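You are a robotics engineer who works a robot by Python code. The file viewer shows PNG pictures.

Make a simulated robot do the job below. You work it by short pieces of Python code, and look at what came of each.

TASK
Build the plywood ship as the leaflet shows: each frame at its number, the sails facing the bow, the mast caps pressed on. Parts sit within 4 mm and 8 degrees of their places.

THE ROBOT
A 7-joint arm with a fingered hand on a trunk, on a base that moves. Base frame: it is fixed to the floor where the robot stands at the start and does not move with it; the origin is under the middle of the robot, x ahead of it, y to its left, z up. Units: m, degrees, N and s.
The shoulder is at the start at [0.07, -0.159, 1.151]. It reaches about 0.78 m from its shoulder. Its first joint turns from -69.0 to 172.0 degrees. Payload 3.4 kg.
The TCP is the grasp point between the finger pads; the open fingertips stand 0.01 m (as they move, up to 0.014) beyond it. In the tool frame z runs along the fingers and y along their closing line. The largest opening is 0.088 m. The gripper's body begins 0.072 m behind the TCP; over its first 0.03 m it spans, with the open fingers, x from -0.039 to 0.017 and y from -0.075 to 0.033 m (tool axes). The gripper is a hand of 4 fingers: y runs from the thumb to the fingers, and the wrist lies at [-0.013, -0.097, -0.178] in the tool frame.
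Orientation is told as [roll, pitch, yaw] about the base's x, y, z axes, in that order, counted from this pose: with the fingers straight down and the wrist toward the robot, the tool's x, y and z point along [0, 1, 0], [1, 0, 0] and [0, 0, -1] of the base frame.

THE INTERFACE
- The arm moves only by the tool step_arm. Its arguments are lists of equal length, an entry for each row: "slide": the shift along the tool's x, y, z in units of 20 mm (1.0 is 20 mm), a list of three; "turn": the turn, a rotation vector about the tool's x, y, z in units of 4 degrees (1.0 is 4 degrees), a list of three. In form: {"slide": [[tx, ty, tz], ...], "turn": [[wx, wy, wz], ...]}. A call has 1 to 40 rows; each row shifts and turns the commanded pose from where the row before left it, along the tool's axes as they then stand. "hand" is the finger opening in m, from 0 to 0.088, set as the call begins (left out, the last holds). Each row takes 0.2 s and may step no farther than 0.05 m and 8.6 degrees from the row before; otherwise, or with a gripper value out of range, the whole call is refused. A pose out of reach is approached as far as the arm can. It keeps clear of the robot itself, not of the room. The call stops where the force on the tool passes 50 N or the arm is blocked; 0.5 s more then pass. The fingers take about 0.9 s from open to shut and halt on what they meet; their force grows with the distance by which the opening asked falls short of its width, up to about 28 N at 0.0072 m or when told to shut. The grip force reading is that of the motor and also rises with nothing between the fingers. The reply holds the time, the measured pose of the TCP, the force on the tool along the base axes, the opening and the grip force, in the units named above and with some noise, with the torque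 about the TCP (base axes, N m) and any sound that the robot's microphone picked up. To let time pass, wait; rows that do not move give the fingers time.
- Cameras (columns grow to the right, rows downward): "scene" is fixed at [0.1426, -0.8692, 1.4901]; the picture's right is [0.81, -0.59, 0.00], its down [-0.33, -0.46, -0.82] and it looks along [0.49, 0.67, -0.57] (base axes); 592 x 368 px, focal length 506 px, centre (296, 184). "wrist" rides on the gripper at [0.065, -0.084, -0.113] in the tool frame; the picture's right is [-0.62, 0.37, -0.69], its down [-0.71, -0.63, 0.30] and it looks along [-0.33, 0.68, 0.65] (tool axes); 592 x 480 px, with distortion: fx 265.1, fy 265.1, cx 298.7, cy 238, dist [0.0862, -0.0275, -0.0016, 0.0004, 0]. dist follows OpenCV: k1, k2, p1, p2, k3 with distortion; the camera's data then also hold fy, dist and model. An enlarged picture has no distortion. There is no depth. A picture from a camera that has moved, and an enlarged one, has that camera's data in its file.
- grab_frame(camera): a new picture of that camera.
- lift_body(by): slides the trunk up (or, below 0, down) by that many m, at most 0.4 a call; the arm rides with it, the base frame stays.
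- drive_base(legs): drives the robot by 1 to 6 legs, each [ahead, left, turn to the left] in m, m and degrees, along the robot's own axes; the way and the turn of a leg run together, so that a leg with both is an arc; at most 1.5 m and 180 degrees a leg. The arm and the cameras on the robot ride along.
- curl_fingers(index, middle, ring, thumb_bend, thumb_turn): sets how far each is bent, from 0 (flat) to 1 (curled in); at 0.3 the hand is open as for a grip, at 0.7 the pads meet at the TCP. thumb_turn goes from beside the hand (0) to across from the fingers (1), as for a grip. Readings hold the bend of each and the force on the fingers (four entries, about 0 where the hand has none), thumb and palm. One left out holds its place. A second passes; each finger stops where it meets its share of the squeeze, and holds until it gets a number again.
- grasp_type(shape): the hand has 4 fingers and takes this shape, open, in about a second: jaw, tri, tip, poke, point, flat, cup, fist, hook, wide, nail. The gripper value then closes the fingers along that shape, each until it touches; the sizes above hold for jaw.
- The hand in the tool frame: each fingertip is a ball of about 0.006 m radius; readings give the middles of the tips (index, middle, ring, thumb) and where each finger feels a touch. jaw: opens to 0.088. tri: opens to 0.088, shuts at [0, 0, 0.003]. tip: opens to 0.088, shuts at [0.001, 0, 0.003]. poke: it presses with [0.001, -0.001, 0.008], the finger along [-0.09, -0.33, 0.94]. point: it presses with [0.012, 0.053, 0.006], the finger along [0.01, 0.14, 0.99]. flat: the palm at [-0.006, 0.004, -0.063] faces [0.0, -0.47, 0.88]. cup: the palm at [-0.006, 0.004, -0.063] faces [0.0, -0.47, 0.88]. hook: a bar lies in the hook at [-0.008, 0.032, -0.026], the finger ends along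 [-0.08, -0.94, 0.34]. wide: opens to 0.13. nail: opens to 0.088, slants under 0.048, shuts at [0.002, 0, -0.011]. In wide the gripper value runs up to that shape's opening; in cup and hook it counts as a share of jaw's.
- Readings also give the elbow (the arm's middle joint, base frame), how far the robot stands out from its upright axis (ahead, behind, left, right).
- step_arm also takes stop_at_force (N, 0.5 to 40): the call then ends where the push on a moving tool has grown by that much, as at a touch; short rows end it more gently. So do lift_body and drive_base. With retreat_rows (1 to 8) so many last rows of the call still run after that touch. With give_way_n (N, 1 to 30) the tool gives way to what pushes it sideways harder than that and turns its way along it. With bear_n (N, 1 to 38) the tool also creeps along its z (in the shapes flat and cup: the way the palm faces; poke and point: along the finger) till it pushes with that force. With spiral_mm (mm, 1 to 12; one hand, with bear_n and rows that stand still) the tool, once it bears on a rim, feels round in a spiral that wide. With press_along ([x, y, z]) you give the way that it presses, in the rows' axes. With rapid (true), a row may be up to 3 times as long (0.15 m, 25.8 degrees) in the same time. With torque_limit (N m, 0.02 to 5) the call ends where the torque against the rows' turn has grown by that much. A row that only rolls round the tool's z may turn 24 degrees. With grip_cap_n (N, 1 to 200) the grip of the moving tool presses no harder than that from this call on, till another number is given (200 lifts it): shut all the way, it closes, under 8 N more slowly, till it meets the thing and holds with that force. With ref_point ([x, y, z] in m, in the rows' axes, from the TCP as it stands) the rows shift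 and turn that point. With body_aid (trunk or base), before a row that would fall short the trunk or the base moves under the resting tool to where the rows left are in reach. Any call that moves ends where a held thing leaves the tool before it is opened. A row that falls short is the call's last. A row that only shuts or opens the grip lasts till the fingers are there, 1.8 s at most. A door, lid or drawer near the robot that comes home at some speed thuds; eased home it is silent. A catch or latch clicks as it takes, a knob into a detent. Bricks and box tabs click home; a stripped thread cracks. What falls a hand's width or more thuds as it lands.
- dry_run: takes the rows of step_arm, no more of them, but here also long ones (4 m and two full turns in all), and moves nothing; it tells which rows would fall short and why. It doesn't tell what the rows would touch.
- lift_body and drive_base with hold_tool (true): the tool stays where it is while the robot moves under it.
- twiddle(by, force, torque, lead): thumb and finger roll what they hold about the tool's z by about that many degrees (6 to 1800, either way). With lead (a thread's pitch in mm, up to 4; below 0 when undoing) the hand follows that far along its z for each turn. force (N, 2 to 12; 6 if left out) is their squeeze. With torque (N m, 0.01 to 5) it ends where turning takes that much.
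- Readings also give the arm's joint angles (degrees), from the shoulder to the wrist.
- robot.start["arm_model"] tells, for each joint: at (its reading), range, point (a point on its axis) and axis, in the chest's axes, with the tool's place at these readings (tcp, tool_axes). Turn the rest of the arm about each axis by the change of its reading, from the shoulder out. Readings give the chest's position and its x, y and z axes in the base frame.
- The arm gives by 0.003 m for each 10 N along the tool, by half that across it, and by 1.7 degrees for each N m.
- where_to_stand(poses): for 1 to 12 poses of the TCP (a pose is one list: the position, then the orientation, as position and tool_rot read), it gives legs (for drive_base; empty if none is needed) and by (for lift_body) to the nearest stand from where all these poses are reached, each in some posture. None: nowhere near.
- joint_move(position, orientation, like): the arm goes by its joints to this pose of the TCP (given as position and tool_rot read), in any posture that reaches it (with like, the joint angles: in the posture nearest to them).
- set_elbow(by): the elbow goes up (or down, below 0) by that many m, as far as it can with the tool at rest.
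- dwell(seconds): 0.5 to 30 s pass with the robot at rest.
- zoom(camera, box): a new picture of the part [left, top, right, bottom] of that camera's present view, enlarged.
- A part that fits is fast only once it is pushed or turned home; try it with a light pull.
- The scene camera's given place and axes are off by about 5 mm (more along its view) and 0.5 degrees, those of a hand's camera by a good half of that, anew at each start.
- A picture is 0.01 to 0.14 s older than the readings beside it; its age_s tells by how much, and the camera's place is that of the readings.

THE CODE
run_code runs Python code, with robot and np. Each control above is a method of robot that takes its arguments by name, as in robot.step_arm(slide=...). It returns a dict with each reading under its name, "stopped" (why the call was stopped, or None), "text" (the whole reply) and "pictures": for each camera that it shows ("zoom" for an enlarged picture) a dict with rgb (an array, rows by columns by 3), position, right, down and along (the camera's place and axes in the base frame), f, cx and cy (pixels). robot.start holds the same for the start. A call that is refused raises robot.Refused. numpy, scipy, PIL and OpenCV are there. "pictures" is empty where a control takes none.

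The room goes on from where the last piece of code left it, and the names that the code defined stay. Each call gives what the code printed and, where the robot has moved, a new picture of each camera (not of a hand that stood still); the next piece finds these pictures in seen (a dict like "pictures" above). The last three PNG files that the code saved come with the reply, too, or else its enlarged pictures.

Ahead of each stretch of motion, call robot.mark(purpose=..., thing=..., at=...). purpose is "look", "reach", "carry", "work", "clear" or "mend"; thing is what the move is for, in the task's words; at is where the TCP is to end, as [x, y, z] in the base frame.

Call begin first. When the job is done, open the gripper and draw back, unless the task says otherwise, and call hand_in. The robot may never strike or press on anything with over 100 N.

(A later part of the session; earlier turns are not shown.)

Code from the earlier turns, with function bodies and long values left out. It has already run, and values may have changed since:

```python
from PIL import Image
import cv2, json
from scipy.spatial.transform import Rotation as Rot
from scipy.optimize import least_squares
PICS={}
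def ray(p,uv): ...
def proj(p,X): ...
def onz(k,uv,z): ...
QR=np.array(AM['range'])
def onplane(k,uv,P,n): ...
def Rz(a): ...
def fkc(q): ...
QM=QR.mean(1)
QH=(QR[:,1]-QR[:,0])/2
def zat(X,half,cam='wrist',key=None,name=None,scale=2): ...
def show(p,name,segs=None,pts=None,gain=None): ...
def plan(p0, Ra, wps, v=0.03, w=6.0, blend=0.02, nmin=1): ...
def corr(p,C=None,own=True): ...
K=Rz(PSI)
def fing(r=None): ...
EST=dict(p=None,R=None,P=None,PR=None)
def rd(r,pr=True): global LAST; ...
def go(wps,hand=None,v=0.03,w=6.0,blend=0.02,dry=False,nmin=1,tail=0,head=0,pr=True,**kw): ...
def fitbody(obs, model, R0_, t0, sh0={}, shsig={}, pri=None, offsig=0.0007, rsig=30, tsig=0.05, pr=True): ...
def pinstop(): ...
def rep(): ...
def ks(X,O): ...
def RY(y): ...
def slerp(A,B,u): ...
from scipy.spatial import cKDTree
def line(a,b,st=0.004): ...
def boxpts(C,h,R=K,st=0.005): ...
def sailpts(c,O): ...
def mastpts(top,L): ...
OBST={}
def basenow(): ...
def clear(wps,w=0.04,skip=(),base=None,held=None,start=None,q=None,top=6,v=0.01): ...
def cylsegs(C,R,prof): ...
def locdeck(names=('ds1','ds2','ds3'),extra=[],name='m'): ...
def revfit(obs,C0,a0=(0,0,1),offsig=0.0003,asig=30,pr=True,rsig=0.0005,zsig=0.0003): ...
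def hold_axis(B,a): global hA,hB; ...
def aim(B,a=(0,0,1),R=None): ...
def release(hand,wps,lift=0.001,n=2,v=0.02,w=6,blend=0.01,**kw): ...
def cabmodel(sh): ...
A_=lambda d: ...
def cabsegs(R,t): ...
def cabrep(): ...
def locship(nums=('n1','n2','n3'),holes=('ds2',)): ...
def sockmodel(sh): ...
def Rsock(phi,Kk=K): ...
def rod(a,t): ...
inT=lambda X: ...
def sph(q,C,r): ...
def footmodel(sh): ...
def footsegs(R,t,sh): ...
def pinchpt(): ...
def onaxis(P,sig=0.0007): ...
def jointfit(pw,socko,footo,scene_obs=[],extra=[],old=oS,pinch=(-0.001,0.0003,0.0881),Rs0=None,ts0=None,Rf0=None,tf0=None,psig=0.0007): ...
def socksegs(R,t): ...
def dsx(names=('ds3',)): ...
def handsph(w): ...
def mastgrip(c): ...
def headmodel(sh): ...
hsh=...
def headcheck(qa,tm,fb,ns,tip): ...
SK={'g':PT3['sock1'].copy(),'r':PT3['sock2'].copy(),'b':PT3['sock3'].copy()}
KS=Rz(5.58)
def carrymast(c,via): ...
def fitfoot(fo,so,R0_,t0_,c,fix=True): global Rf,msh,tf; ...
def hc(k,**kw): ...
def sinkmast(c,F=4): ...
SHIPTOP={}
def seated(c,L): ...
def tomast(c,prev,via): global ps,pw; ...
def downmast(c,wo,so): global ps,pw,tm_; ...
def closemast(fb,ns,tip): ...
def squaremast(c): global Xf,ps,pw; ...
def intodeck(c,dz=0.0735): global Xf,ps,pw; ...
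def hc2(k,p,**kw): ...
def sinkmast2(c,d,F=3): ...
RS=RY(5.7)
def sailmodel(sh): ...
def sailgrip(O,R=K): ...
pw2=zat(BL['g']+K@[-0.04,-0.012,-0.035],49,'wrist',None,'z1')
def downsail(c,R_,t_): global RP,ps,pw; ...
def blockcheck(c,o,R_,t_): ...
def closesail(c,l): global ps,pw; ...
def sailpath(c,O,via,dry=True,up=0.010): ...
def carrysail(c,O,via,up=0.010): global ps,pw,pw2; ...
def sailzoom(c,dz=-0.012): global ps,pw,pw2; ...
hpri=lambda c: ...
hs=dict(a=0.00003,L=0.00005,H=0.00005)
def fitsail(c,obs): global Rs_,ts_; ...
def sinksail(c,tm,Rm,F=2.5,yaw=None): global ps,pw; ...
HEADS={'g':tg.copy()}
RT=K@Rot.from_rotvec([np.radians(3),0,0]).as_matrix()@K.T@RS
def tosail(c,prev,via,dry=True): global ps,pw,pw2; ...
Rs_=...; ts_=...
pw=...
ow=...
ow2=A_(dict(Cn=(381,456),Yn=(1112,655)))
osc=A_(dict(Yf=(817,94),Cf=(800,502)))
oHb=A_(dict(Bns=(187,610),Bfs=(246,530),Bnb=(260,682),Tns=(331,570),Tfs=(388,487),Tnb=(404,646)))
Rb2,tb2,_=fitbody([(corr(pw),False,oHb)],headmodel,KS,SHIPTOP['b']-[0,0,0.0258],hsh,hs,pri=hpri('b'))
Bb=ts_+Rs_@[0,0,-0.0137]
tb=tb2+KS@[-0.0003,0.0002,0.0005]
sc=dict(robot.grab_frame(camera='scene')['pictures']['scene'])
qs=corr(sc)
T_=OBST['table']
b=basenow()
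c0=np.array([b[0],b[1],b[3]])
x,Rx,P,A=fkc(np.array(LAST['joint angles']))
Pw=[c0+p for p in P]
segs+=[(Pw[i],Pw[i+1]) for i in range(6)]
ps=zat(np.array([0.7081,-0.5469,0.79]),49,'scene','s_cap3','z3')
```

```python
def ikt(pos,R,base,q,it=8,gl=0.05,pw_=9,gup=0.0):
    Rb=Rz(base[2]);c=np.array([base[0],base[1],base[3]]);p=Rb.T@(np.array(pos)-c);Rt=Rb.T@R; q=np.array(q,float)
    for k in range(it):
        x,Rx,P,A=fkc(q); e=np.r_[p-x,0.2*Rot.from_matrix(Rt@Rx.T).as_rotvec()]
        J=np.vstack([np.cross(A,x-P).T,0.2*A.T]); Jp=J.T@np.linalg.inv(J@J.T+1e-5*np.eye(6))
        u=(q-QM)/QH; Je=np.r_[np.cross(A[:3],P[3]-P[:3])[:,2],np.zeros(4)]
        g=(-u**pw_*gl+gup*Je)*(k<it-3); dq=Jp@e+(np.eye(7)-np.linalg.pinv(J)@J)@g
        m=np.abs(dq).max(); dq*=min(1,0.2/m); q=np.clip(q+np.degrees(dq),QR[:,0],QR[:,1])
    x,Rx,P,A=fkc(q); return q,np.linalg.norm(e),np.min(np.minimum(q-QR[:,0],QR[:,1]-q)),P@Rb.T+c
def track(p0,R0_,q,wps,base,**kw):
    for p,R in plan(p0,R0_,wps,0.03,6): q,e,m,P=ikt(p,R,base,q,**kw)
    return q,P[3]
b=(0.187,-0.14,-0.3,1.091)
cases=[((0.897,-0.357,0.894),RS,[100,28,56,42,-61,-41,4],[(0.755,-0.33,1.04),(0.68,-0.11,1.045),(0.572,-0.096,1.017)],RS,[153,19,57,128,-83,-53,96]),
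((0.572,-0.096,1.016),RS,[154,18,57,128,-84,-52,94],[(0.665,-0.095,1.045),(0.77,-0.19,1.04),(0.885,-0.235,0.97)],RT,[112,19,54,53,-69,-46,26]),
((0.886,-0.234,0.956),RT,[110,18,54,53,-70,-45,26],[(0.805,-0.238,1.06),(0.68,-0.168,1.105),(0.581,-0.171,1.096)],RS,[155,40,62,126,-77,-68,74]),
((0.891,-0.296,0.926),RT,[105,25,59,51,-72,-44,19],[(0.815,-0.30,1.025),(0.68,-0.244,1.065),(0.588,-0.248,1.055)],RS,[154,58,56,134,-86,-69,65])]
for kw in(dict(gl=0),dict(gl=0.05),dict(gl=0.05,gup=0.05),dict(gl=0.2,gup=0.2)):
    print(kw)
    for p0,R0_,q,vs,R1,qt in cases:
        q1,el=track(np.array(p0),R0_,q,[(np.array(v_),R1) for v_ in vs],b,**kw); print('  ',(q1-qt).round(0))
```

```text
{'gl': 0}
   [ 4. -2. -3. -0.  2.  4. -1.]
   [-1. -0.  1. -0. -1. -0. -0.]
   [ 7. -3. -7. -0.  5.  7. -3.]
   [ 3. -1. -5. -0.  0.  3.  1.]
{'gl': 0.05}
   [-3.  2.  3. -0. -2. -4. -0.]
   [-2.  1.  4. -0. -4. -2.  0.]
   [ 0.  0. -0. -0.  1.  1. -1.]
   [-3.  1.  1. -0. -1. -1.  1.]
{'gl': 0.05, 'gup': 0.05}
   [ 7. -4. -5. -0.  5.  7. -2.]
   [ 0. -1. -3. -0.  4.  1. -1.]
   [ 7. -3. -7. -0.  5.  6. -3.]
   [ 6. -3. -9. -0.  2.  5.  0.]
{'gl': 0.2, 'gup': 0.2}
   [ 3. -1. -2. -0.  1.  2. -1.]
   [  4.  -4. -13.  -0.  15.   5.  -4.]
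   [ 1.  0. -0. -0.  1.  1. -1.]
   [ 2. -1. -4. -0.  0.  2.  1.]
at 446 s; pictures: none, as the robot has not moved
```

```python
Xs=onz(qs,(965,660),0.79); Xsun=onplane(qs,(975,624),Xs,np.array([0.8,-0.3,0])/0.854) if False else None
d_=ray(qs,(975,624)) if 'ray' in globals() else None
zz=np.linspace(0.8,0.87,71); Pz=np.array([onz(qs,(975,624),z) for z in zz]); SUN=Pz[np.linalg.norm((Pz-Xs)[:,:2],axis=1).argmin()]; print('sun',SUN,Xs, 28/2/506*np.linalg.norm(SUN-qs['position'])*1.0)
def sph(C,r,n=300):
    v=np.random.default_rng(0).normal(size=(n,3)); return C+r*v/np.linalg.norm(v,axis=1)[:,None]
OBST['sun']=sph(SUN,0.0225)
gx,gy=np.meshgrid(np.arange(0.0,0.6,0.01),np.arange(0,0.3,0.01)); 
OBST['orr']=np.array([0.66,-0.645,0.825])+np.c_[gx.ravel(),-gy.ravel(),0*gx.ravel()]@K.T
CAPS={1:np.array([0.7163,-0.1279,0.7937]),2:np.array([0.9897,-0.3412,0.7937]),3:np.array([0.7081,-0.5469,0.7937])}
for c in 'grb': OBST['ship'+c]=np.vstack([mastpts(SHIPTOP[c],SHIPTOP[c][2]-0.875)])
def bodysph(p,R,P,base,w):
    S=handsph(w); C=[p+R@np.array(c) for _,c,_ in S]; r=[s[2] for s in S]; nm=[s[0] for s in S]; r[nm.index('wrist')]=0.048; r[nm.index('flange')]=0.04
    sh,el,wr=P[1],P[3],P[5]
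    for u in np.linspace(0,1,8): C.append(sh+(el-sh)*u); r.append(0.062 if u==0 else 0.053); nm.append('upper')
    for u in np.linspace(0.15,0.9,6): C.append(P[4]+(wr-P[4])*u); r.append(0.045); nm.append('fore')
    C.append(P[4]); r.append(0.048); nm.append('fore'); Rb=Rz(base[2]); c=np.array([base[0],base[1],base[3]])
    for y in(-0.06,0,0.06):
        for z in(-0.11,-0.05,0.01): C.append(c+Rb@[0.085,y,z]); r.append(0.05); nm.append('chest')
    return np.array(C),np.array(r),nm
def clear2(wps,w=0.026,skip=('table',),base=None,start=None,q=None,top=6,pr=True,v=0.02,trees=None,held=None):
    trees=trees or {k:cKDTree(P) for k,P in OBST.items() if k not in skip}; best_={}
    base=base or basenow(); q=np.array(LAST['joint angles'] if q is None else q,float); p0,R0_=start or (EST['p'],EST['R']); emax=0;mmin=99
    path=plan(p0,R0_,wps,v,5.0)
    for i,(p,R) in enumerate(path):
        q,e,m,P=ikt(p,R,base,q,it=7,gl=0.03); emax=max(emax,e); mmin=min(mmin,m); C,r,nm=bodysph(p,R,P,base,w)
        if held is not None: C=np.vstack([C,held@R.T+p]); r=np.r_[r,np.zeros(len(held))]; nm=nm+['held']*len(held)
        for k,t in trees.items():
            d=t.query(C)[0]-r; j=d.argmin()
            if k not in best_ or d[j]<best_[k][0]: best_[k]=(d[j],nm[j],round(i/len(path),2))
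    S=sorted(best_.items(),key=lambda a:a[1][0])
    txt='err %.4f margin %d q %s el %s | '%(emax,mmin,q.round(0).astype(int).tolist(),P[3].round(2).tolist())+', '.join('%s %.0f (%s %.2f)'%(k,1000*d,n,u) for k,(d,n,u) in S[:top])
    if pr: print(txt)
    return q,emax,mmin,S[0][1][0],txt
import time
trees={k:cKDTree(P) for k,P in OBST.items() if k!='table'}
def pose_for(Cb,yaw,t=0):
    R=RY(yaw)@Rot.from_rotvec([0,np.radians(t),0]).as_matrix(); return Cb-R@[0.001,0,0.004],R
t0=time.time()
for base in[(0.187,-0.14,0,1.09),(0.187,-0.14,0,1.2)]:
  for k in(3,):
    for yaw in range(-100,61,20):
        p,R=pose_for(CAPS[k],yaw); st=(np.array([0.70,-0.35,1.12]),RS); q=ikt(st[0],RS,base,[140,40,55,100,-75,-55,45],it=30)[0]
        _,e,m,d,txt=clear2([(p+[0,0,0.18],R),(p,R)],base=base,start=st,q=q,pr=False,v=0.04,trees=trees,top=3); print(base,k,yaw,txt)
print(time.time()-t0)
```

```text
sun [ 0.7391 -0.6023  0.835 ] [ 0.7397 -0.6033  0.79  ] 0.025677732378188718
(0.187, -0.14, 0, 1.09) 3 -100 err 0.0000 margin 20 q [107, 45, 37, 73, -97, -76, 129] el [0.46, -0.48, 1.13] | holder 1 (thumbk 0.96), sun 11 (indP 0.96), orr 53 (indP 0.96)
(0.187, -0.14, 0, 1.09) 3 -80 err 0.0000 margin 21 q [111, 53, 36, 84, -110, -68, 119] el [0.44, -0.51, 1.13] | holder 0 (thumbk 0.96), sun 4 (indP 0.92), bowsprit 53 (wrist 0.96)
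(0.187, -0.14, 0, 1.09) 3 -60 err 0.0000 margin 22 q [114, 60, 35, 91, -121, -59, 105] el [0.41, -0.53, 1.13] | sun 2 (indP 0.95), holder 3 (thumbk 0.95), bowsprit 45 (wrist 0.95)
(0.187, -0.14, 0, 1.09) 3 -40 err 0.0000 margin 22 q [116, 67, 34, 94, -125, -47, 87] el [0.38, -0.55, 1.12] | sun 5 (ringP 0.88), holder 9 (thumbk 0.94), orr 51 (ringP 0.94)
(0.187, -0.14, 0, 1.09) 3 -20 err 0.0000 margin 22 q [117, 73, 34, 92, -118, -34, 59] el [0.36, -0.56, 1.12] | sun -1 (ringP 0.85), holder 16 (thumbk 0.92), bowsprit 41 (cam 0.85)
(0.187, -0.14, 0, 1.09) 3 0 err 0.0000 margin 22 q [115, 75, 37, 86, -90, -25, 13] el [0.35, -0.56, 1.11] | sun 3 (ringP 0.85), holder 26 (thumbk 0.92), bowsprit 52 (cam 0.92)
(0.187, -0.14, 0, 1.09) 3 20 err 0.0000 margin 22 q [106, 74, 46, 77, -53, -31, -39] el [0.36, -0.56, 1.1] | sun 11 (ringD 0.85), holder 21 (indP 0.92), orr 64 (ringD 0.92)
(0.187, -0.14, 0, 1.09) 3 40 err 0.0000 margin 23 q [97, 69, 55, 64, -35, -46, -72] el [0.38, -0.55, 1.09] | sun 13 (ringD 0.86), holder 13 (indP 0.93), orr 59 (thumbb 0.93)
(0.187, -0.14, 0, 1.09) 3 60 err 0.0000 margin 23 q [89, 60, 61, 46, -28, -66, -94] el [0.42, -0.53, 1.07] | holder 8 (indD 0.94), sun 16 (thumbb 0.94), orr 52 (thumbb 0.94)
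(0.187, -0.14, 0, 1.2) 3 -100 err 0.0000 margin 26 q [87, 37, 39, 57, -96, -65, 130] el [0.49, -0.45, 1.17] | holder 1 (thumbk 0.96), sun 11 (indP 0.96), orr 53 (indP 0.96)
(0.187, -0.14, 0, 1.2) 3 -80 err 0.0000 margin 26 q [92, 43, 36, 70, -110, -55, 126] el [0.47, -0.48, 1.18] | holder 0 (thumbk 0.96), sun 4 (indP 0.92), bowsprit 53 (wrist 0.96)
(0.187, -0.14, 0, 1.2) 3 -60 err 0.0000 margin 26 q [95, 49, 34, 77, -124, -45, 118] el [0.45, -0.5, 1.19] | sun 2 (indP 0.95), holder 3 (thumbk 0.95), bowsprit 45 (wrist 0.95)
(0.187, -0.14, 0, 1.2) 3 -40 err 0.0000 margin 26 q [95, 56, 34, 80, -136, -34, 107] el [0.43, -0.52, 1.19] | sun 5 (ringP 0.88), holder 9 (thumbk 0.94), orr 51 (ringP 0.94)
(0.187, -0.14, 0, 1.2) 3 -20 err 0.0000 margin 26 q [93, 61, 38, 79, -138, -20, 86] el [0.41, -0.53, 1.19] | sun -1 (ringP 0.85), holder 16 (thumbk 0.92), bowsprit 41 (cam 0.85)
(0.187, -0.14, 0, 1.2) 3 0 err 0.0000 margin 27 q [90, 63, 40, 72, -75, -7, 6] el [0.4, -0.54, 1.18] | sun 3 (ringP 0.85), holder 26 (thumbk 0.92), bowsprit 52 (cam 0.92)
(0.187, -0.14, 0, 1.2) 3 20 err 0.0000 margin 27 q [78, 64, 59, 62, -27, -23, -65] el [0.4, -0.54, 1.15] | sun 11 (ringD 0.85), holder 21 (indP 0.92), orr 64 (ringD 0.92)
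(0.187, -0.14, 0, 1.2) 3 40 err 0.0000 margin 27 q [74, 57, 60, 45, -14, -44, -92] el [0.42, -0.52, 1.14] | sun 13 (ringD 0.86), holder 13 (indP 0.93), orr 59 (thumbb 0.93)
(0.187, -0.14, 0, 1.2) 3 60 err 0.0069 margin 0 q [62, 37, 65, 2, -9, -76, -111] el [0.46, -0.44, 1.08] | holder 8 (indD 0.94), sun 16 (thumbb 0.94), orr 52 (thumbb 0.94)
6.224459409713745
at 446 s; pictures: none, as the robot has not moved
```

```python
def trypick(base,k,yaw,t,up=0.3,q=None,side=None):
    p,R=pose_for(CAPS[k],yaw,t); st=(np.array([0.66,-0.25,1.14]),RS); q=ikt(st[0],RS,base,[150,45,58,120,-75,-65,65],it=30,gl=0.03)[0]
    wps=[(p+[0,0,up]+(side if side is not None else 0),R),(p+[0,0,0.03],R),(p,R)]
    return clear2(wps,base=base,start=st,q=q,pr=False,v=0.05,trees=trees,top=3)
t0=time.time()
for base in[(0.187,-0.14,0,1.09),(0.187,-0.14,0,1.2),(0.29,-0.14,0,1.2),(0.29,-0.25,0,1.2),(0.29,-0.25,0,1.1)]:
    out=[]
    for yaw in(-120,-105,-90,-75,90,105,120,135):
        for t in(0,20,-20):
            _,e,m,d,txt=trypick(base,1,yaw,t,side=np.array([0.02,0,0])); out.append((d if e<0.001 and m>3 else -1,yaw,t,txt))
    for o in sorted(out,reverse=True)[:3]: print(base,o[1:])
print(time.time()-t0)
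```

```text
(0.187, -0.14, 0, 1.09) (135, -20, 'err 0.0000 margin 20 q [80, 26, 83, 66, -51, -66, -116] el [0.52, -0.39, 1.04] | bsail 1 (fore 0.97), rsail 37 (body 0.91), hull 37 (indM 0.94)')
(0.187, -0.14, 0, 1.09) (105, 0, 'err 0.0000 margin 21 q [83, 23, 78, 63, -51, -62, -79] el [0.52, -0.38, 1.05] | bsail -4 (fore 0.93), rsail 26 (cam 0.89), shipb 35 (fore 0.96)')
(0.187, -0.14, 0, 1.09) (120, -20, 'err 0.0000 margin 21 q [81, 32, 81, 77, -55, -52, -99] el [0.51, -0.42, 1.05] | bsail -7 (fore 0.97), hull 28 (cam 0.97), rsail 29 (flange 0.91)')
(0.187, -0.14, 0, 1.2) (120, -20, 'err 0.0000 margin 22 q [69, 24, 79, 61, -51, -48, -114] el [0.51, -0.38, 1.1] | bsail -10 (fore 0.94), shipb 27 (fore 0.97), hull 28 (cam 0.97)')
(0.187, -0.14, 0, 1.2) (135, -20, 'err 0.0000 margin 22 q [69, 16, 80, 46, -48, -64, -130] el [0.51, -0.35, 1.1] | bsail -11 (fore 0.97), shipb 27 (fore 0.97), rsail 37 (body 0.91)')
(0.187, -0.14, 0, 1.2) (90, 0, 'err 0.0000 margin 23 q [72, 21, 75, 58, -53, -45, -75] el [0.51, -0.37, 1.11] | bsail -14 (fore 0.96), rsail 4 (cam 0.88), hull 27 (cam 0.96)')
(0.29, -0.14, 0, 1.2) (135, 20, 'err 0.0000 margin 1 q [72, 3, 66, 40, -48, -85, -100] el [0.62, -0.28, 1.1] | bsail 21 (fore 0.97), shipb 31 (upper 0.97), rsail 41 (fore 0.97)')
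(0.29, -0.14, 0, 1.2) (135, 0, 'err 0.0000 margin 1 q [75, 21, 69, 70, -53, -62, -103] el [0.62, -0.37, 1.12] | bsail 37 (fore 0.97), hull 57 (indM 0.94), board 60 (indP 0.97)')
(0.29, -0.14, 0, 1.2) (135, -20, 'err 0.0000 margin 1 q [73, 34, 70, 86, -54, -44, -115] el [0.59, -0.43, 1.12] | bsail 28 (fore 0.97), rsail 37 (body 0.91), hull 37 (indM 0.94)')
(0.29, -0.25, 0, 1.2) (135, 0, 'err 0.0000 margin 9 q [69, 2, 76, 54, -58, -65, -97] el [0.62, -0.39, 1.1] | bsail 38 (fore 0.97), hull 57 (indM 0.94), board 60 (indP 0.97)')
(0.29, -0.25, 0, 1.2) (135, -20, 'err 0.0000 margin 8 q [69, 17, 76, 76, -63, -43, -103] el [0.61, -0.46, 1.09] | rsail 37 (body 0.91), hull 37 (indM 0.94), bsail 38 (fore 0.97)')
(0.29, -0.25, 0, 1.2) (120, 0, 'err 0.0000 margin 9 q [70, 9, 76, 64, -61, -53, -81] el [0.62, -0.42, 1.1] | bsail 36 (cam 0.87), rsail 49 (cam 0.90), hull 63 (indM 0.94)')
(0.29, -0.25, 0, 1.1) (135, 0, 'err 0.0000 margin 16 q [79, 9, 82, 69, -58, -69, -85] el [0.64, -0.42, 1.04] | bsail 51 (fore 0.97), hull 57 (indM 0.94), board 60 (indP 0.97)')
(0.29, -0.25, 0, 1.1) (120, 20, 'err 0.0000 margin 7 q [78, 0, 80, 50, -51, -80, -71] el [0.63, -0.38, 1.04] | rpost 39 (wrist 0.97), bsail 44 (fore 0.97), bowsprit 61 (upper 0.97)')
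(0.29, -0.25, 0, 1.1) (135, -20, 'err 0.0000 margin 16 q [77, 22, 82, 89, -67, -50, -89] el [0.62, -0.49, 1.04] | rsail 37 (body 0.91), hull 37 (indM 0.94), bsail 40 (cam 0.91)')
62.547677516937256
at 446 s; pictures: none, as the robot has not moved
```

```python
t0=time.time()
for base in[(0.26,-0.2,0,1.09),(0.29,-0.14,0,1.09),(0.29,-0.25,0,1.09),(0.29,-0.25,0,1.14),(0.32,-0.25,0,1.14)]:
    out=[]
    for yaw in(-50,-30,30,45,60,75):
        for t in(0,-15,15,-30,30):
            _,e,m,d,txt=trypick(base,2,yaw,t,up=0.2,side=np.array([-0.02,0,0])); out.append((d if e<0.001 and m>8 else -1,yaw,t,txt))
    for o in sorted(out,reverse=True)[:4]: print(base,o[1:])
print(time.time()-t0)
```

```text
(0.26, -0.2, 0, 1.09) (-30, 15, 'err 0.0000 margin 17 q [88, 14, 54, 38, -92, -36, 73] el [0.61, -0.4, 1.07] | gpost 15 (flange 0.93), bpost 28 (flange 0.93), rpost 30 (cam 0.93)')
(0.26, -0.2, 0, 1.09) (45, -30, 'err 0.0000 margin 17 q [87, 20, 61, 44, -88, -23, -20] el [0.6, -0.43, 1.06] | gpost 13 (flange 0.94), bpost 15 (flange 0.94), rpost 70 (cam 0.94)')
(0.26, -0.2, 0, 1.09) (60, -30, 'err 0.0000 margin 17 q [80, 22, 78, 38, -67, -28, -65] el [0.6, -0.44, 1.04] | gpost 12 (flange 0.95), bpost 34 (flange 0.95), bowsprit 61 (upper 0.95)')
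(0.26, -0.2, 0, 1.09) (-50, 15, 'err 0.0000 margin 17 q [87, 6, 50, 30, -95, -48, 95] el [0.61, -0.37, 1.06] | bpost 7 (flange 0.94), gpost 17 (body2 0.94), rpost 33 (wrist 0.94)')
(0.29, -0.14, 0, 1.09) (45, -15, 'err 0.0000 margin 15 q [83, 29, 75, 40, -62, -36, -50] el [0.62, -0.41, 1.05] | bpost 28 (cam 0.93), gpost 30 (cam 0.93), bsail 56 (upper 0.93)')
(0.29, -0.14, 0, 1.09) (60, -15, 'err 0.0002 margin 9 q [79, 17, 84, 11, -48, -54, -86] el [0.63, -0.35, 1.03] | bsail 21 (upper 0.94), gpost 25 (cam 0.94), shipb 41 (upper 0.94)')
(0.29, -0.14, 0, 1.09) (-30, 0, 'err 0.0000 margin 15 q [92, 19, 52, 44, -98, -46, 71] el [0.63, -0.37, 1.08] | bpost 19 (flange 0.93), gpost 35 (body2 0.93), rpost 36 (cam 0.93)')
(0.29, -0.14, 0, 1.09) (75, -30, 'err 0.0000 margin 14 q [78, 33, 84, 40, -49, -40, -100] el [0.61, -0.42, 1.04] | gpost 18 (body2 0.95), bpost 46 (body 0.90), bowsprit 54 (upper 0.95)')
(0.29, -0.25, 0, 1.09) (45, -15, 'err 0.0000 margin 17 q [85, 19, 70, 45, -75, -32, -27] el [0.63, -0.48, 1.06] | bpost 28 (cam 0.93), gpost 30 (cam 0.93), rpost 80 (cam 0.93)')
(0.29, -0.25, 0, 1.09) (60, -15, 'err 0.0000 margin 17 q [81, 17, 81, 33, -62, -42, -61] el [0.63, -0.46, 1.04] | gpost 25 (cam 0.94), bpost 56 (cam 0.94), bowsprit 76 (upper 0.94)')
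(0.29, -0.25, 0, 1.09) (-30, 0, 'err 0.0000 margin 17 q [91, 3, 48, 37, -93, -51, 77] el [0.64, -0.4, 1.07] | bpost 19 (flange 0.93), gpost 35 (body2 0.93), rpost 36 (cam 0.93)')
(0.29, -0.25, 0, 1.09) (75, -30, 'err 0.0000 margin 16 q [80, 25, 81, 49, -63, -31, -78] el [0.62, -0.5, 1.04] | gpost 18 (body2 0.95), bpost 46 (body 0.90), holder 70 (cam 0.95)')
(0.29, -0.25, 0, 1.14) (45, -15, 'err 0.0000 margin 16 q [78, 15, 72, 35, -70, -29, -36] el [0.63, -0.45, 1.07] | bpost 28 (cam 0.93), gpost 30 (cam 0.93), rpost 80 (cam 0.93)')
(0.29, -0.25, 0, 1.14) (-30, 0, 'err 0.0000 margin 17 q [80, -2, 49, 21, -92, -48, 71] el [0.63, -0.37, 1.07] | bpost 19 (flange 0.93), gpost 35 (body2 0.93), rpost 36 (cam 0.93)')
(0.29, -0.25, 0, 1.14) (75, -30, 'err 0.0000 margin 16 q [73, 20, 84, 39, -58, -30, -89] el [0.62, -0.48, 1.06] | gpost 18 (body2 0.95), bpost 46 (body 0.90), holder 70 (cam 0.95)')
(0.29, -0.25, 0, 1.14) (-30, 15, 'err 0.0000 margin 16 q [87, 11, 47, 47, -104, -34, 96] el [0.64, -0.44, 1.11] | gpost 15 (flange 0.93), bpost 28 (flange 0.93), rpost 30 (cam 0.93)')
(0.32, -0.25, 0, 1.14) (30, 15, 'err 0.0000 margin 12 q [73, 12, 84, 17, -49, -47, -40] el [0.66, -0.44, 1.06] | gpost 43 (cam 0.93), bpost 47 (cam 0.93), rsail 53 (chest 0.00)')
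(0.32, -0.25, 0, 1.14) (75, -15, 'err 0.0000 margin 11 q [74, 17, 84, 30, -52, -47, -86] el [0.65, -0.46, 1.06] | gpost 36 (cam 0.95), rsail 53 (chest 0.00), bpost 68 (body 0.90)')
(0.32, -0.25, 0, 1.14) (45, 0, 'err 0.0000 margin 12 q [76, 17, 79, 32, -57, -41, -46] el [0.66, -0.46, 1.07] | gpost 32 (cam 0.93), bpost 42 (cam 0.93), rsail 53 (chest 0.00)')
(0.32, -0.25, 0, 1.14) (45, -15, 'err 0.0000 margin 11 q [84, 23, 62, 55, -82, -23, -16] el [0.66, -0.49, 1.1] | bpost 28 (cam 0.93), gpost 30 (cam 0.93), rsail 53 (chest 0.00)')
37.40927600860596
at 446 s; pictures: none, as the robot has not moved
```

```python
from scipy.ndimage import map_coordinates, gaussian_filter
def rays(q,uv):
    uv=np.atleast_2d(uv)/q['scale']; d=q['along']+np.outer((uv[:,0]-q['cx'])/q['f'],q['right'])+np.outer((uv[:,1]-q['cy'])/q['f'],q['down']); return d/np.linalg.norm(d,axis=1)[:,None]
def capdist(q,uv,C,a,sh):
    D=rays(q,uv); o=q['position']-C; t0=-D@o; db=np.linalg.norm(o+D*t0[:,None],axis=1)-sh['rb']
    t=t0[:,None]+np.linspace(-0.008,0.022,301)[None]; X=o+D[:,None]*t[...,None]; z=X@a; r=np.linalg.norm(X-z[...,None]*a,axis=2)
    e=sh.get('e',0.0003); dr=r-sh['rs']+e; dz=np.maximum(-sh['L']-z+e,z+0.003); ds=(np.hypot(np.maximum(dr,0),np.maximum(dz,0))+np.minimum(np.maximum(dr,dz),0)-e).min(1)
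    return np.minimum(db,ds)
def capsil(q,C,a,sh,n=72):
    c=proj(q,C-a*0.004); an=np.linspace(0,2*np.pi,n,endpoint=False); N=np.c_[np.cos(an),np.sin(an)]; lo=np.zeros(n); hi=np.full(n,0.02*q['f']*q['scale']/((C-q['position'])@q['along']))
    for k in range(13):
        m=(lo+hi)/2; d=capdist(q,c+N*m[:,None],C,a,sh); lo=np.where(d<0,m,lo); hi=np.where(d<0,hi,m)
    U=c+N*lo[:,None]; T=np.roll(U,-1,0)-np.roll(U,1,0); Nn=np.c_[T[:,1],-T[:,0]]; return U,Nn/np.linalg.norm(Nn,axis=1)[:,None],np.degrees(an)
def capedges(q,C,a,sh,rng,arcs=None):
    U,N,an=capsil(q,C,a,sh); im=np.sqrt(q['rgb'].astype(float)); s=np.arange(-rng,rng+0.01,0.25); out=[]
    for u,n,g in zip(U,N,an):
        if arcs and not any((g-a0)%360<=(a1-a0)%360 for a0,a1 in arcs): continue
        t=np.array([-n[1],n[0]]); pr=0
        for k in(-2,0,2):
            P=(u+k*t+s[:,None]*n)/q['scale']-0.5; pr=pr+np.array([map_coordinates(im[...,c],[P[:,1],P[:,0]],order=1,mode='nearest') for c in range(3)])
        g_=np.linalg.norm(gaussian_filter(pr,[0,3],order=[0,1]),axis=0); i=g_[2:-2].argmax()+2; out.append(u+s[i]*n)
    return np.array(out)
def capfit(obs,C0,a0=(0,0,1),sh0=None,free=False,asig=0.01,pri=None,offsig=0.0007,rngs=(25,10,5),name='z1',pr=True):
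    # obs: [(pic,is_scene,arcs or array of points)]
    sh0=dict(sh0 or CSH); x=np.zeros(11); a0=np.array(a0,float)
    def un(x): return C0+x[:3],Rot.from_rotvec([x[3],x[4],0]).apply(a0),dict(sh0,rb=sh0['rb']+x[8],rs=sh0['rs']+x[9],L=sh0['L']+x[10])
    for rng in rngs:
        C,a,sh=un(x); E=[np.array(ar,float) if isinstance(ar,np.ndarray) else capedges(q,C+(x[5:8] if sc else 0),a,sh,rng,ar) for q,sc,ar in obs]
        def f(x):
            C,a,sh=un(x); out=[]
            for (q,sc,_),uv in zip(obs,E):
                sg=np.linalg.norm(C-q['position'])*max(1.0/q['f'],0.0003 if sc else 0.0008)*max(1,np.sqrt(len(uv)/14))
                r=capdist(q,uv,C+(x[5:8] if sc else 0),a,sh)/sg; out.append(r/(1+r*r/1.0)**0.3)
            out+=[x[5:8]/offsig,x[3:5]/np.radians(asig),x[8:]/(0.001 if free else 0.00002),x[:3]/0.02]
            if pri: out.append(pri(C,a))
            return np.concatenate(out)
        s=least_squares(f,x,x_scale=0.001,diff_step=None,max_nfev=25); x=s.x
    C,a,sh=un(x); sd=np.sqrt(np.diag(np.linalg.inv(s.jac.T@s.jac))); n=sum(len(e) for e in E)
    if pr: print('ball',(C*1000).round(2),'sd',(sd[:3]*1000).round(2),'axis(n,s)deg',np.degrees(KS.T@a)[:2].round(1),'sd',np.degrees(sd[3:5]).round(1),'off',(x[5:8]*1000).round(1),{k:round(v*1000,2) for k,v in sh.items()} if free else '','rms',s.fun[:n].std().round(2))
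    if name:
        ims=[]
        for (q,sc,_),uv in zip(obs,E):
            U=capsil(q,C+(x[5:8] if sc else 0),a,sh,120)[0]; im=cv2.resize((255*(q['rgb']/255.)**0.7).astype(np.uint8),None,fx=q['scale'],fy=q['scale'],interpolation=cv2.INTER_CUBIC)
            c=(U.max(0)+U.min(0))/2; h=np.ptp(U,axis=0).max()*0.7; k=560/(2*h); M=np.array([[k,0,280-k*(c[0]-0.5)],[0,k,280-k*(c[1]-0.5)]]); im=cv2.warpAffine(im,M,(560,560),flags=cv2.INTER_CUBIC)
            cv2.polylines(im,[(((U-c)*k+280)*16).astype(np.int32)],True,(0,255,255),1,cv2.LINE_AA,4)
            for u in uv: cv2.circle(im,tuple(((u-c)*k+280).round().astype(int)),2,(255,255,0),-1)
            ims.append(im)
        Image.fromarray(np.hstack(ims)).save(name+'.png')
    return C,a,sh
CSH=dict(rb=0.007,rs=0.0055,L=0.0134)
onT=lambda C,a:[(C[2]-0.7803-CSH['L'])/0.001]
C3,_,sh3=capfit([(corr(PICS['s_cap3']),True,None),(corr(PICS['w110_cap3']),False,None),(corr(PICS['w102_cap3']),False,None)],CAPS[3],free=True,pri=onT)
C1,_,sh1=capfit([(corr(PICS['w_cap1g']),False,None)],CAPS[1],free=True,pri=onT,name='z2')
C2,_,sh2=capfit([(corr(PICS['w145_cap2']),False,None),(corr(zat(CAPS[2],49,'scene')),True,None)],CAPS[2],free=True,pri=onT,name='z3')
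```

```text
ball [ 708.82 -547.18  794.88] sd [0.07 0.17 0.29] axis(n,s)deg [ 0. -0.] sd [0. 0.] off [-1.1 -0.3 -1.1] {'rb': np.float64(7.3), 'rs': np.float64(5.87), 'L': np.float64(13.21)} rms 0.28
ball [ 716.32 -127.04  793.72] sd [0.74 0.29 1.  ] axis(n,s)deg [-0. -0.] sd [0. 0.] off [ 0.  0. -0.] {'rb': np.float64(7.36), 'rs': np.float64(5.91), 'L': np.float64(13.51)} rms 0.05
ball [ 989.58 -341.76  794.07] sd [0.55 0.14 0.69] axis(n,s)deg [ 0. -0.] sd [0. 0.] off [-0.2  0.1 -0.2] {'rb': np.float64(7.36), 'rs': np.float64(5.88), 'L': np.float64(13.47)} rms 0.17
at 446 s; pictures: z1.png, z2.png, z3.png
```

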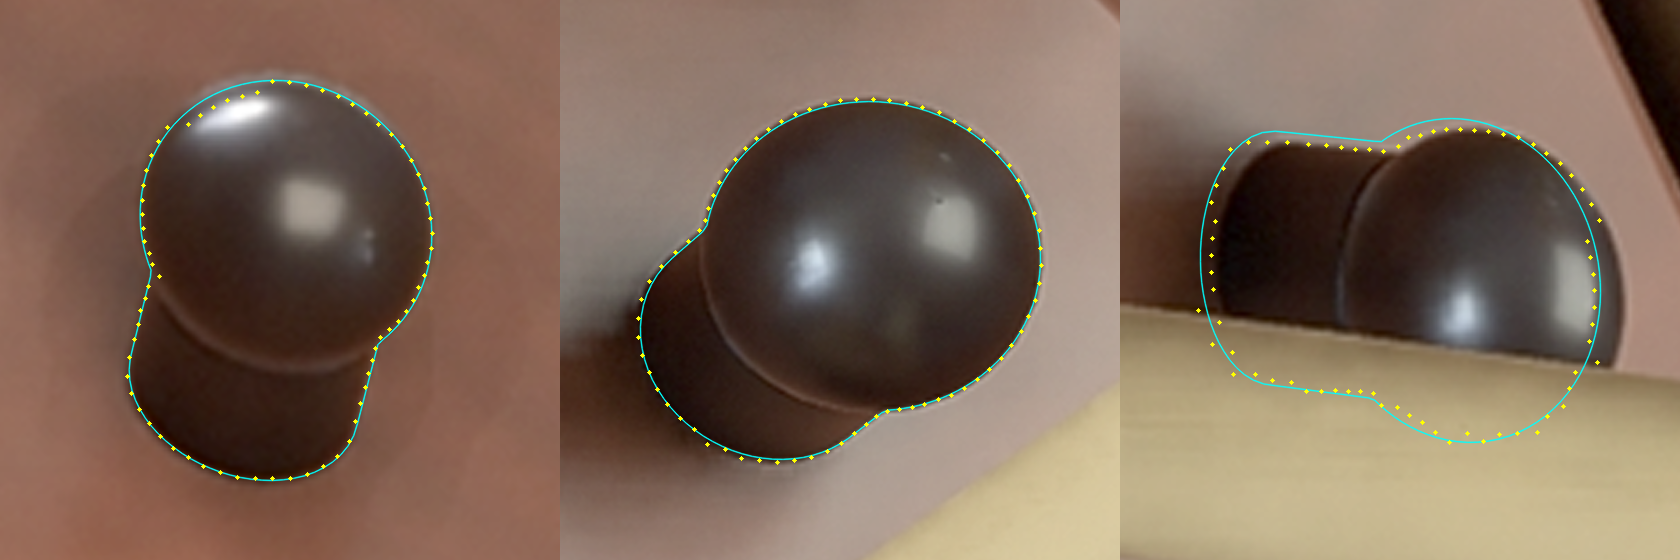

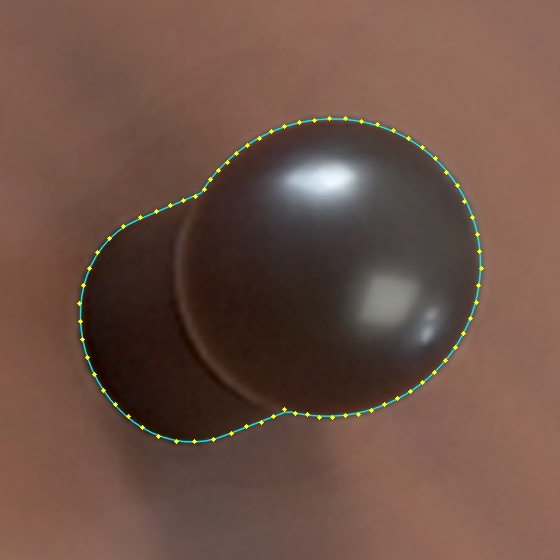

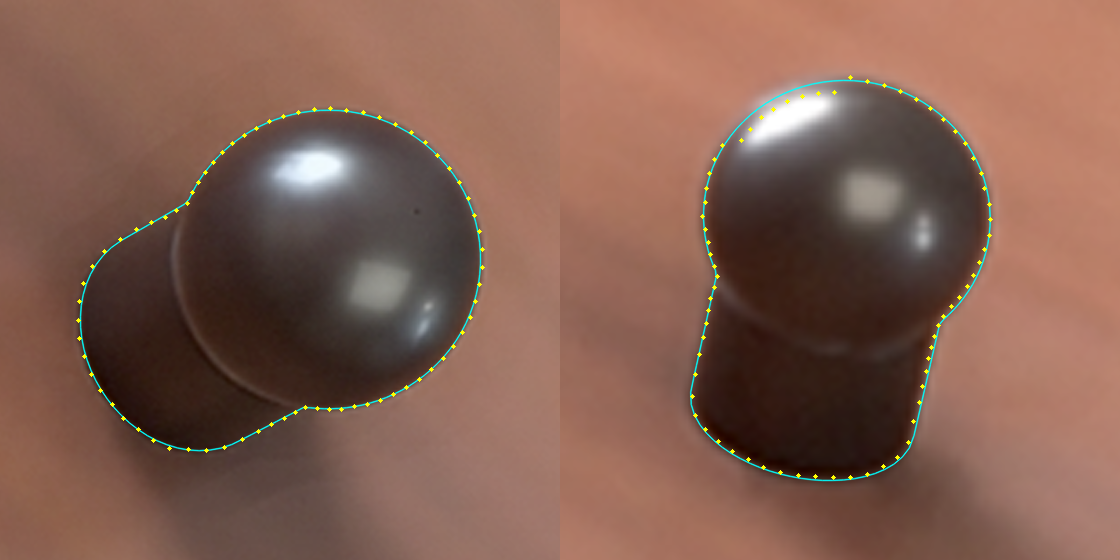

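```python
CSH=dict(rb=0.00737,rs=0.0059,L=0.0135); CAPS={1:np.array([0.7163,-0.1273,0.7938]),2:np.array([0.9896,-0.3417,0.7938]),3:np.array([0.7083,-0.5471,0.7938])}
def sight(X,p,R,P,base):
    C,r,nm=bodysph(p,R,P,base,0.015); o=qs['position']; d=(X-o); L=np.linalg.norm(d); d/=L; t=np.clip((C-o)@d,0,L); dist=np.linalg.norm(o+t[:,None]*d-C,axis=1)-r
    k=[i for i,n in enumerate(nm) if n in('upper','fore','wrist','flange','chest','cam','body2')]; i=k[dist[k].argmin()]; return round(1000*dist[i]),nm[i]
p0=EST['p'].copy(); R=EST['R'].copy(); b=basenow()
for yaw,t in((25,0),(30,0),(20,10),(10,15),(20,15),(0,20),(30,-10)):
    pg,Rg=pose_for(CAPS[3],yaw,t)
    wps=[(p0+[0,0,0.036],R),(np.array([0.66,-0.30,1.06]),RS),(pg+[0,0.01,0.13],Rg),(pg+[0,0,0.035],Rg),(pg,Rg)]
    print(yaw,t,end=' '); qq=clear2(wps,0.026,skip=('table','shipb','bsail'),top=4)[0]
    if (yaw,t)==(25,0): qpick,st=qq,(pg,Rg)
for yaw in(5,-20,-40,-55,-70,-84):
    ph,Rp=pose_for(SHIPTOP['b']+[0,0,0.0135+0.008],yaw,0); pl=ph-[0,0,0.02]
    wps=[(st[0]+[0,0,0.06],st[1]),(np.array([0.66,-0.36,1.05]),slerp(st[1],Rp,0.7)),(ph+[0.005,-0.01,0.015],Rp),(ph,Rp),(pl,Rp)]
    print(yaw,end=' '); qq=clear2(wps,0.015,skip=('table','shipb','sun','holder'),start=st,q=qpick,top=4)[0]
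    P=ikt(pl,Rp,b,qq)[3]; print('    sight',sight(SHIPTOP['b'],pl,Rp,P,b))
```

```text
25 0 err 0.0000 margin 6 q [103, 72, 50, 74, -47, -34, -49] el [0.36, -0.56, 1.1] | sun 11 (ringD 0.93), holder 19 (indP 0.97), rsail 45 (ind 0.00), shipr 61 (thumbk 0.00)
30 0 err 0.0000 margin 6 q [101, 71, 51, 71, -42, -38, -57] el [0.37, -0.56, 1.09] | sun 12 (ringD 0.93), holder 17 (indP 0.97), rsail 45 (ind 0.00), shipr 61 (thumbk 0.00)
20 10 err 0.0000 margin 6 q [98, 70, 53, 66, -35, -41, -50] el [0.37, -0.55, 1.09] | sun 6 (ringM 0.97), holder 24 (indD 0.93), rsail 45 (ind 0.00), orr 53 (body2 0.97)
10 15 err 0.0000 margin 6 q [99, 72, 52, 68, -35, -37, -40] el [0.37, -0.56, 1.09] | sun -5 (ringM 0.97), holder 28 (ind 0.90), rsail 45 (ind 0.00), orr 48 (body2 0.97)
20 15 err 0.0000 margin 6 q [94, 68, 55, 59, -28, -47, -54] el [0.38, -0.55, 1.08] | sun 1 (body 0.97), holder 25 (indD 0.93), rsail 45 (ind 0.00), orr 45 (body2 0.97)
0 20 err 0.0000 margin 6 q [100, 74, 50, 71, -35, -32, -30] el [0.36, -0.56, 1.09] | sun -7 (ringM 0.93), holder 29 (thumb 0.90), orr 41 (ringM 0.97), rsail 45 (ind 0.00)
30 -10 err 0.0000 margin 6 q [108, 74, 45, 81, -60, -28, -46] el [0.35, -0.56, 1.1] | holder 12 (indP 0.97), sun 17 (ringD 0.93), rsail 45 (ind 0.00), shipr 61 (thumbk 0.00)
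5 err 0.0000 margin 8 q [144, 61, 63, 136, -92, -73, 68] el [0.36, -0.53, 1.21] | bsail 9 (ind 0.96), rsail 50 (ind 0.96), shipr 61 (indD 0.96), orr 65 (ringD 0.00)
    sight (-16, 'fore')
-20 err 0.0000 margin 10 q [144, 51, 63, 134, -91, -85, 97] el [0.38, -0.5, 1.24] | bsail 8 (ind 0.96), rsail 43 (thumbk 0.96), shipr 54 (thumbk 0.96), orr 65 (ringD 0.00)
    sight (-27, 'upper')
-40 err 0.0000 margin 14 q [144, 42, 62, 129, -85, -93, 116] el [0.4, -0.46, 1.27] | bsail 8 (ind 0.96), rsail 37 (thumbk 0.96), shipr 43 (thumbb 0.96), orr 65 (ringD 0.00)
    sight (7, 'upper')
-55 err 0.0000 margin 14 q [144, 36, 61, 124, -79, -98, 129] el [0.41, -0.44, 1.28] | bsail 8 (ind 0.96), rsail 33 (thumbb 0.96), shipr 36 (thumbb 0.96), orr 65 (ringD 0.00)
    sight (32, 'upper')
-70 err 0.0000 margin 9 q [144, 30, 59, 119, -72, -101, 140] el [0.42, -0.42, 1.29] | bsail 8 (ind 0.96), rsail 29 (thumbb 0.96), shipr 30 (thumbb 0.96), orr 65 (ringD 0.00)
    sight (50, 'upper')
-84 err 0.0000 margin 6 q [145, 26, 55, 113, -65, -103, 149] el [0.42, -0.4, 1.3] | bsail 9 (ind 0.97), shipr 28 (thumbb 0.97), rsail 28 (thumbb 0.97), orr 65 (ringD 0.00)
    sight (66, 'upper')
at 446 s; pictures: none, as the robot has not moved
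```

```python
pg,Rg=pose_for(CAPS[3],28,0); p0=EST['p'].copy(); R=EST['R'].copy()
wr=[(p0+[0,0,0.036],R)]
wps=[(np.array([0.66,-0.30,1.06]),RS),(pg+[-0.003,0.016,0.13],Rg),(pg+[-0.002,0.004,0.036],Rg)]
clear2(wr+wps,0.026,top=6)
robot.mark(purpose='clear',thing='blue sail',at=wr[0][0].round(4).tolist()); release(0.028,wr,lift=0.0007,n=2,v=0.014); pinstop()
zat(SHIPTOP['b']-[0,0,0.012],49,'wrist','w_doneb')
robot.mark(purpose='reach',thing='mast cap',at=pg.round(4).tolist()); go(wps,v=0.035,w=7); fing(); pinstop(); print(LAST['elbow'],LAST['chest position'])
pw=zat(CAPS[3],49,'wrist',None,'z1'); ps=zat(CAPS[3]+[0,0,0.02],60,'scene',None,'z2'); p=zat(SHIPTOP['r']-[0,0,0.09],95,'scene',None,'z3')
```

```text
err 0.0000 margin 6 q [110, 74, 49, 76, -51, -40, -47] el [0.35, -0.56, 1.11] | bsail 4 (thumb 0.00), shipb 8 (thumb 0.00), sun 22 (ringD 0.96), holder 23 (ind 0.96), rsail 45 (ind 0.00), shipr 61 (thumbk 0.00)
t 448.8 stop:  | F [-0.1, -0.2, 0.0] M [0.0, -0.02, -0.01] w 0.0278 gf 0.1 ff [0.0, 0.1, 0.0, 0.1, 0.0, 0.0] q [155, 56, 54, 135, -88, -68, 70]
    w165 est [ 0.5873 -0.2458  1.0549] [-0.53 -1.36  4.28] inn [-0.9  0.4 -1. ]
t 452.4 stop:  | F [-0.2, -0.3, 0.0] M [0.01, -0.01, 0.01] w 0.0278 gf 0.1 ff [0.0, 0.0, 0.0, 0.1, 0.0, 0.1] q [116, 74, 41, 77, -48, -39, -48]
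    w166 est [ 0.7056 -0.5444  0.8341] [ 0.07 -0.18 27.85] inn [-2.  -0.7  0.5]
   tips [[-0.0003, 0.0196, 0.0033], [-0.0069, -0.0035, -0.0408], [-0.0208, -0.0062, -0.0467], [0.0002, -0.0209, 0.0035]] ff [0.0, 0.0, 0.0, 0.1, 0.0, 0.1] {}
[0.3492, -0.56, 1.1113] [0.1887, -0.1401, 1.0902]
at 452 s; pictures: scene, wrist, z1.png, z2.png, z3.png
```

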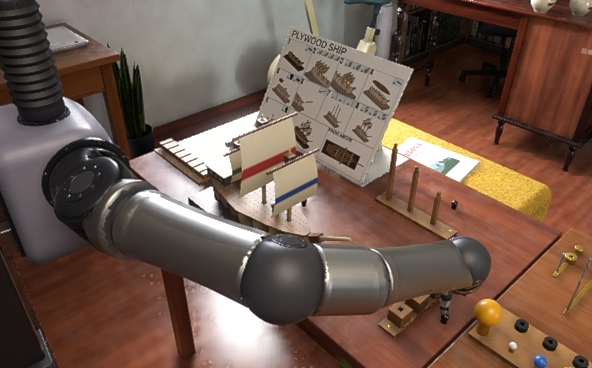

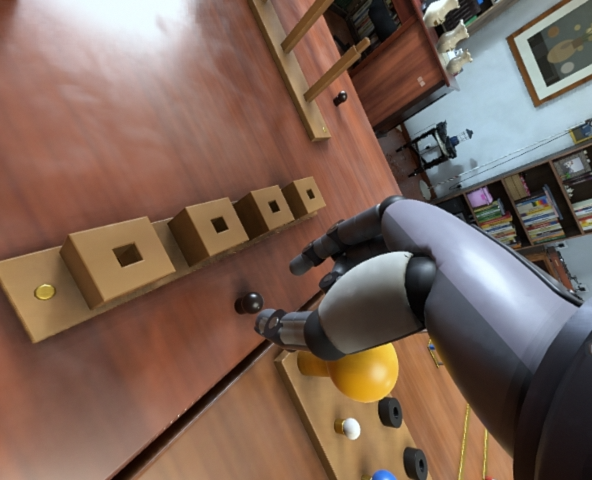

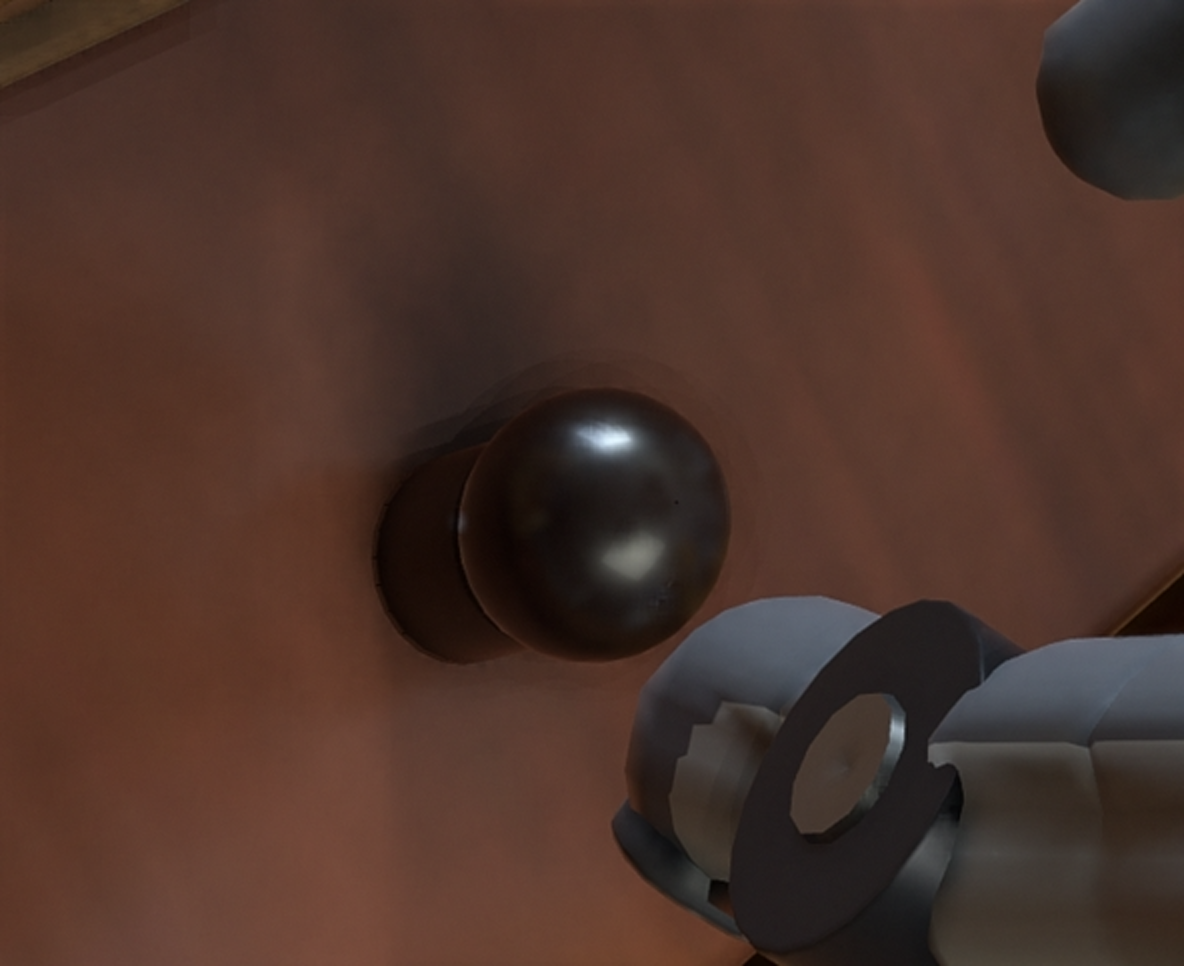

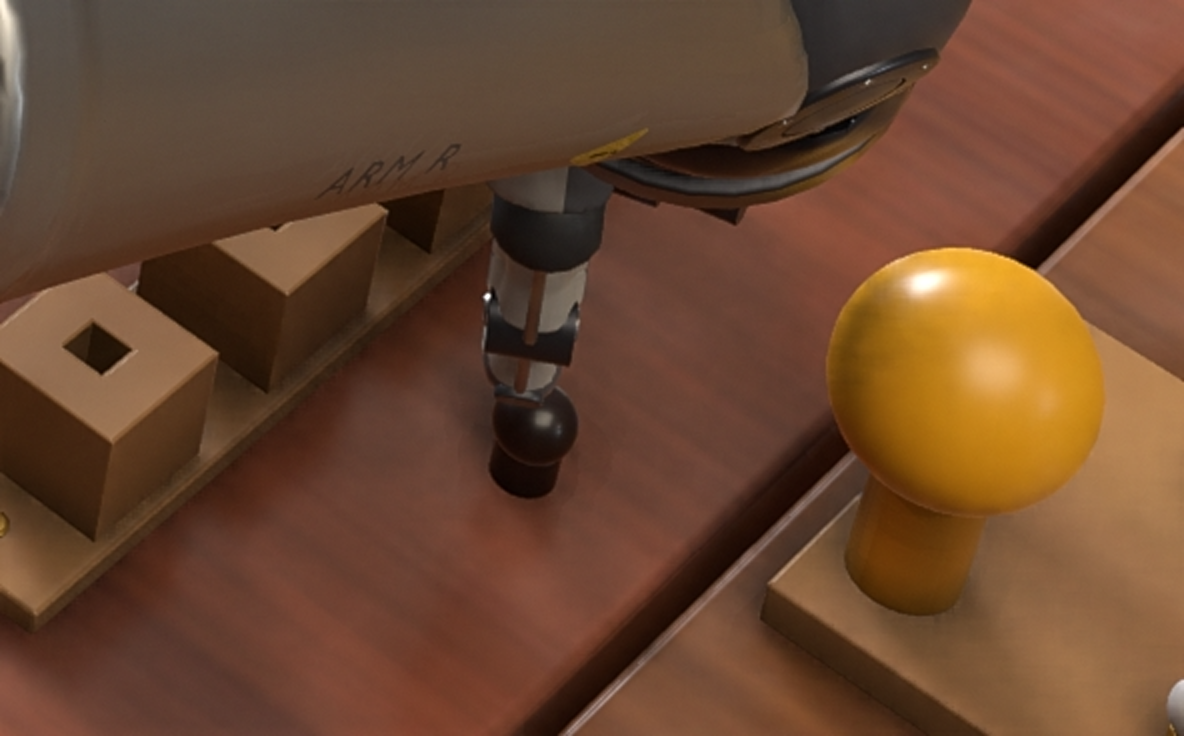

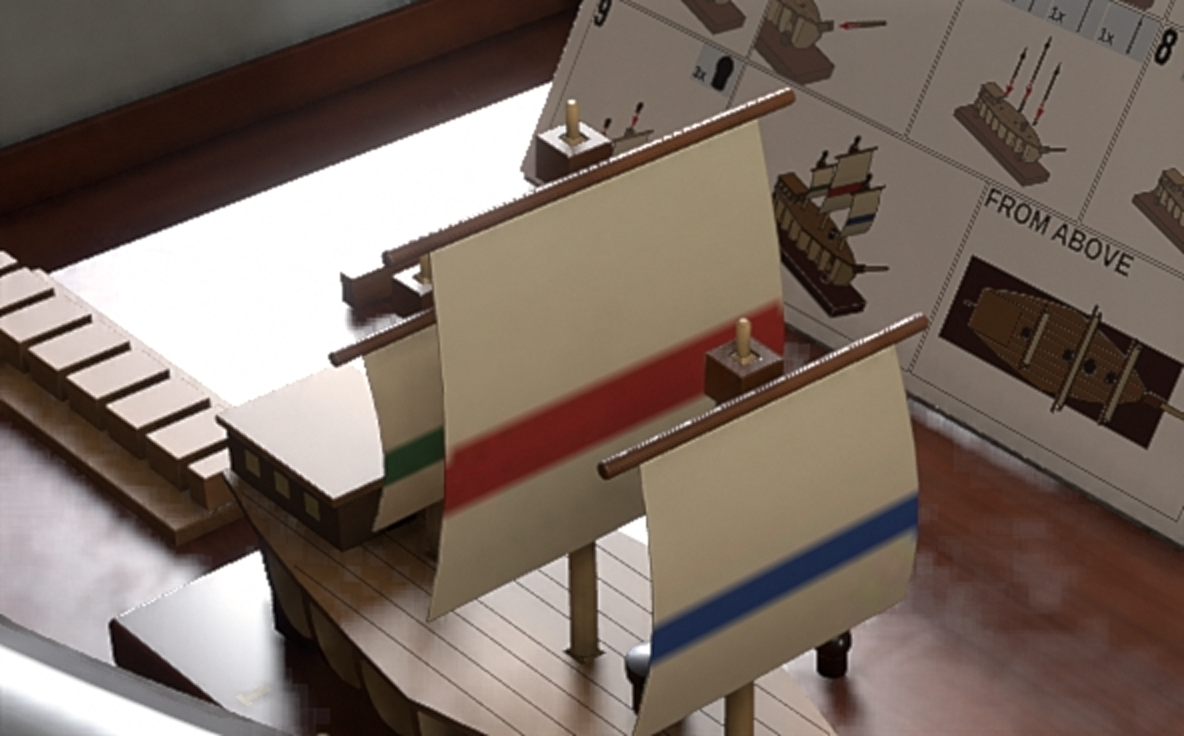

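```python
for c in 'grb': zat(SHIPTOP[c]-[0,0,0.008],49,'scene','s166_'+c)
Cc,_,_=capfit([(corr(pw),False,None),(corr(PICS['s_cap3']),True,[(290,200)])],CAPS[3],pri=onT,offsig=0.001,name='z1')
Cw,_,_=capfit([(corr(pw),False,None)],CAPS[3],pri=onT,name=None)
pz=zat(SUN,60,'wrist',None,'z2'); print(proj(corr(pz),SUN), proj(corr(ps),SUN))
show(PICS['s166_b'],'z3')
```

```text
ball [ 708.86 -546.48  793.94] sd [0.43 0.1  0.61] axis(n,s)deg [-0.  0.] sd [0. 0.] off [-0.5 -0.6 -0.8]  rms 0.23
ball [ 708.7  -546.45  794.16] sd [0.46 0.11 0.65] axis(n,s)deg [ 0. -0.] sd [0. 0.] off [ 0.  0. -0.]  rms 0.23
[611.2322 546.4583] [955.2667 375.9333]
at 452 s; pictures: z1.png, z2.png, z3.png
```

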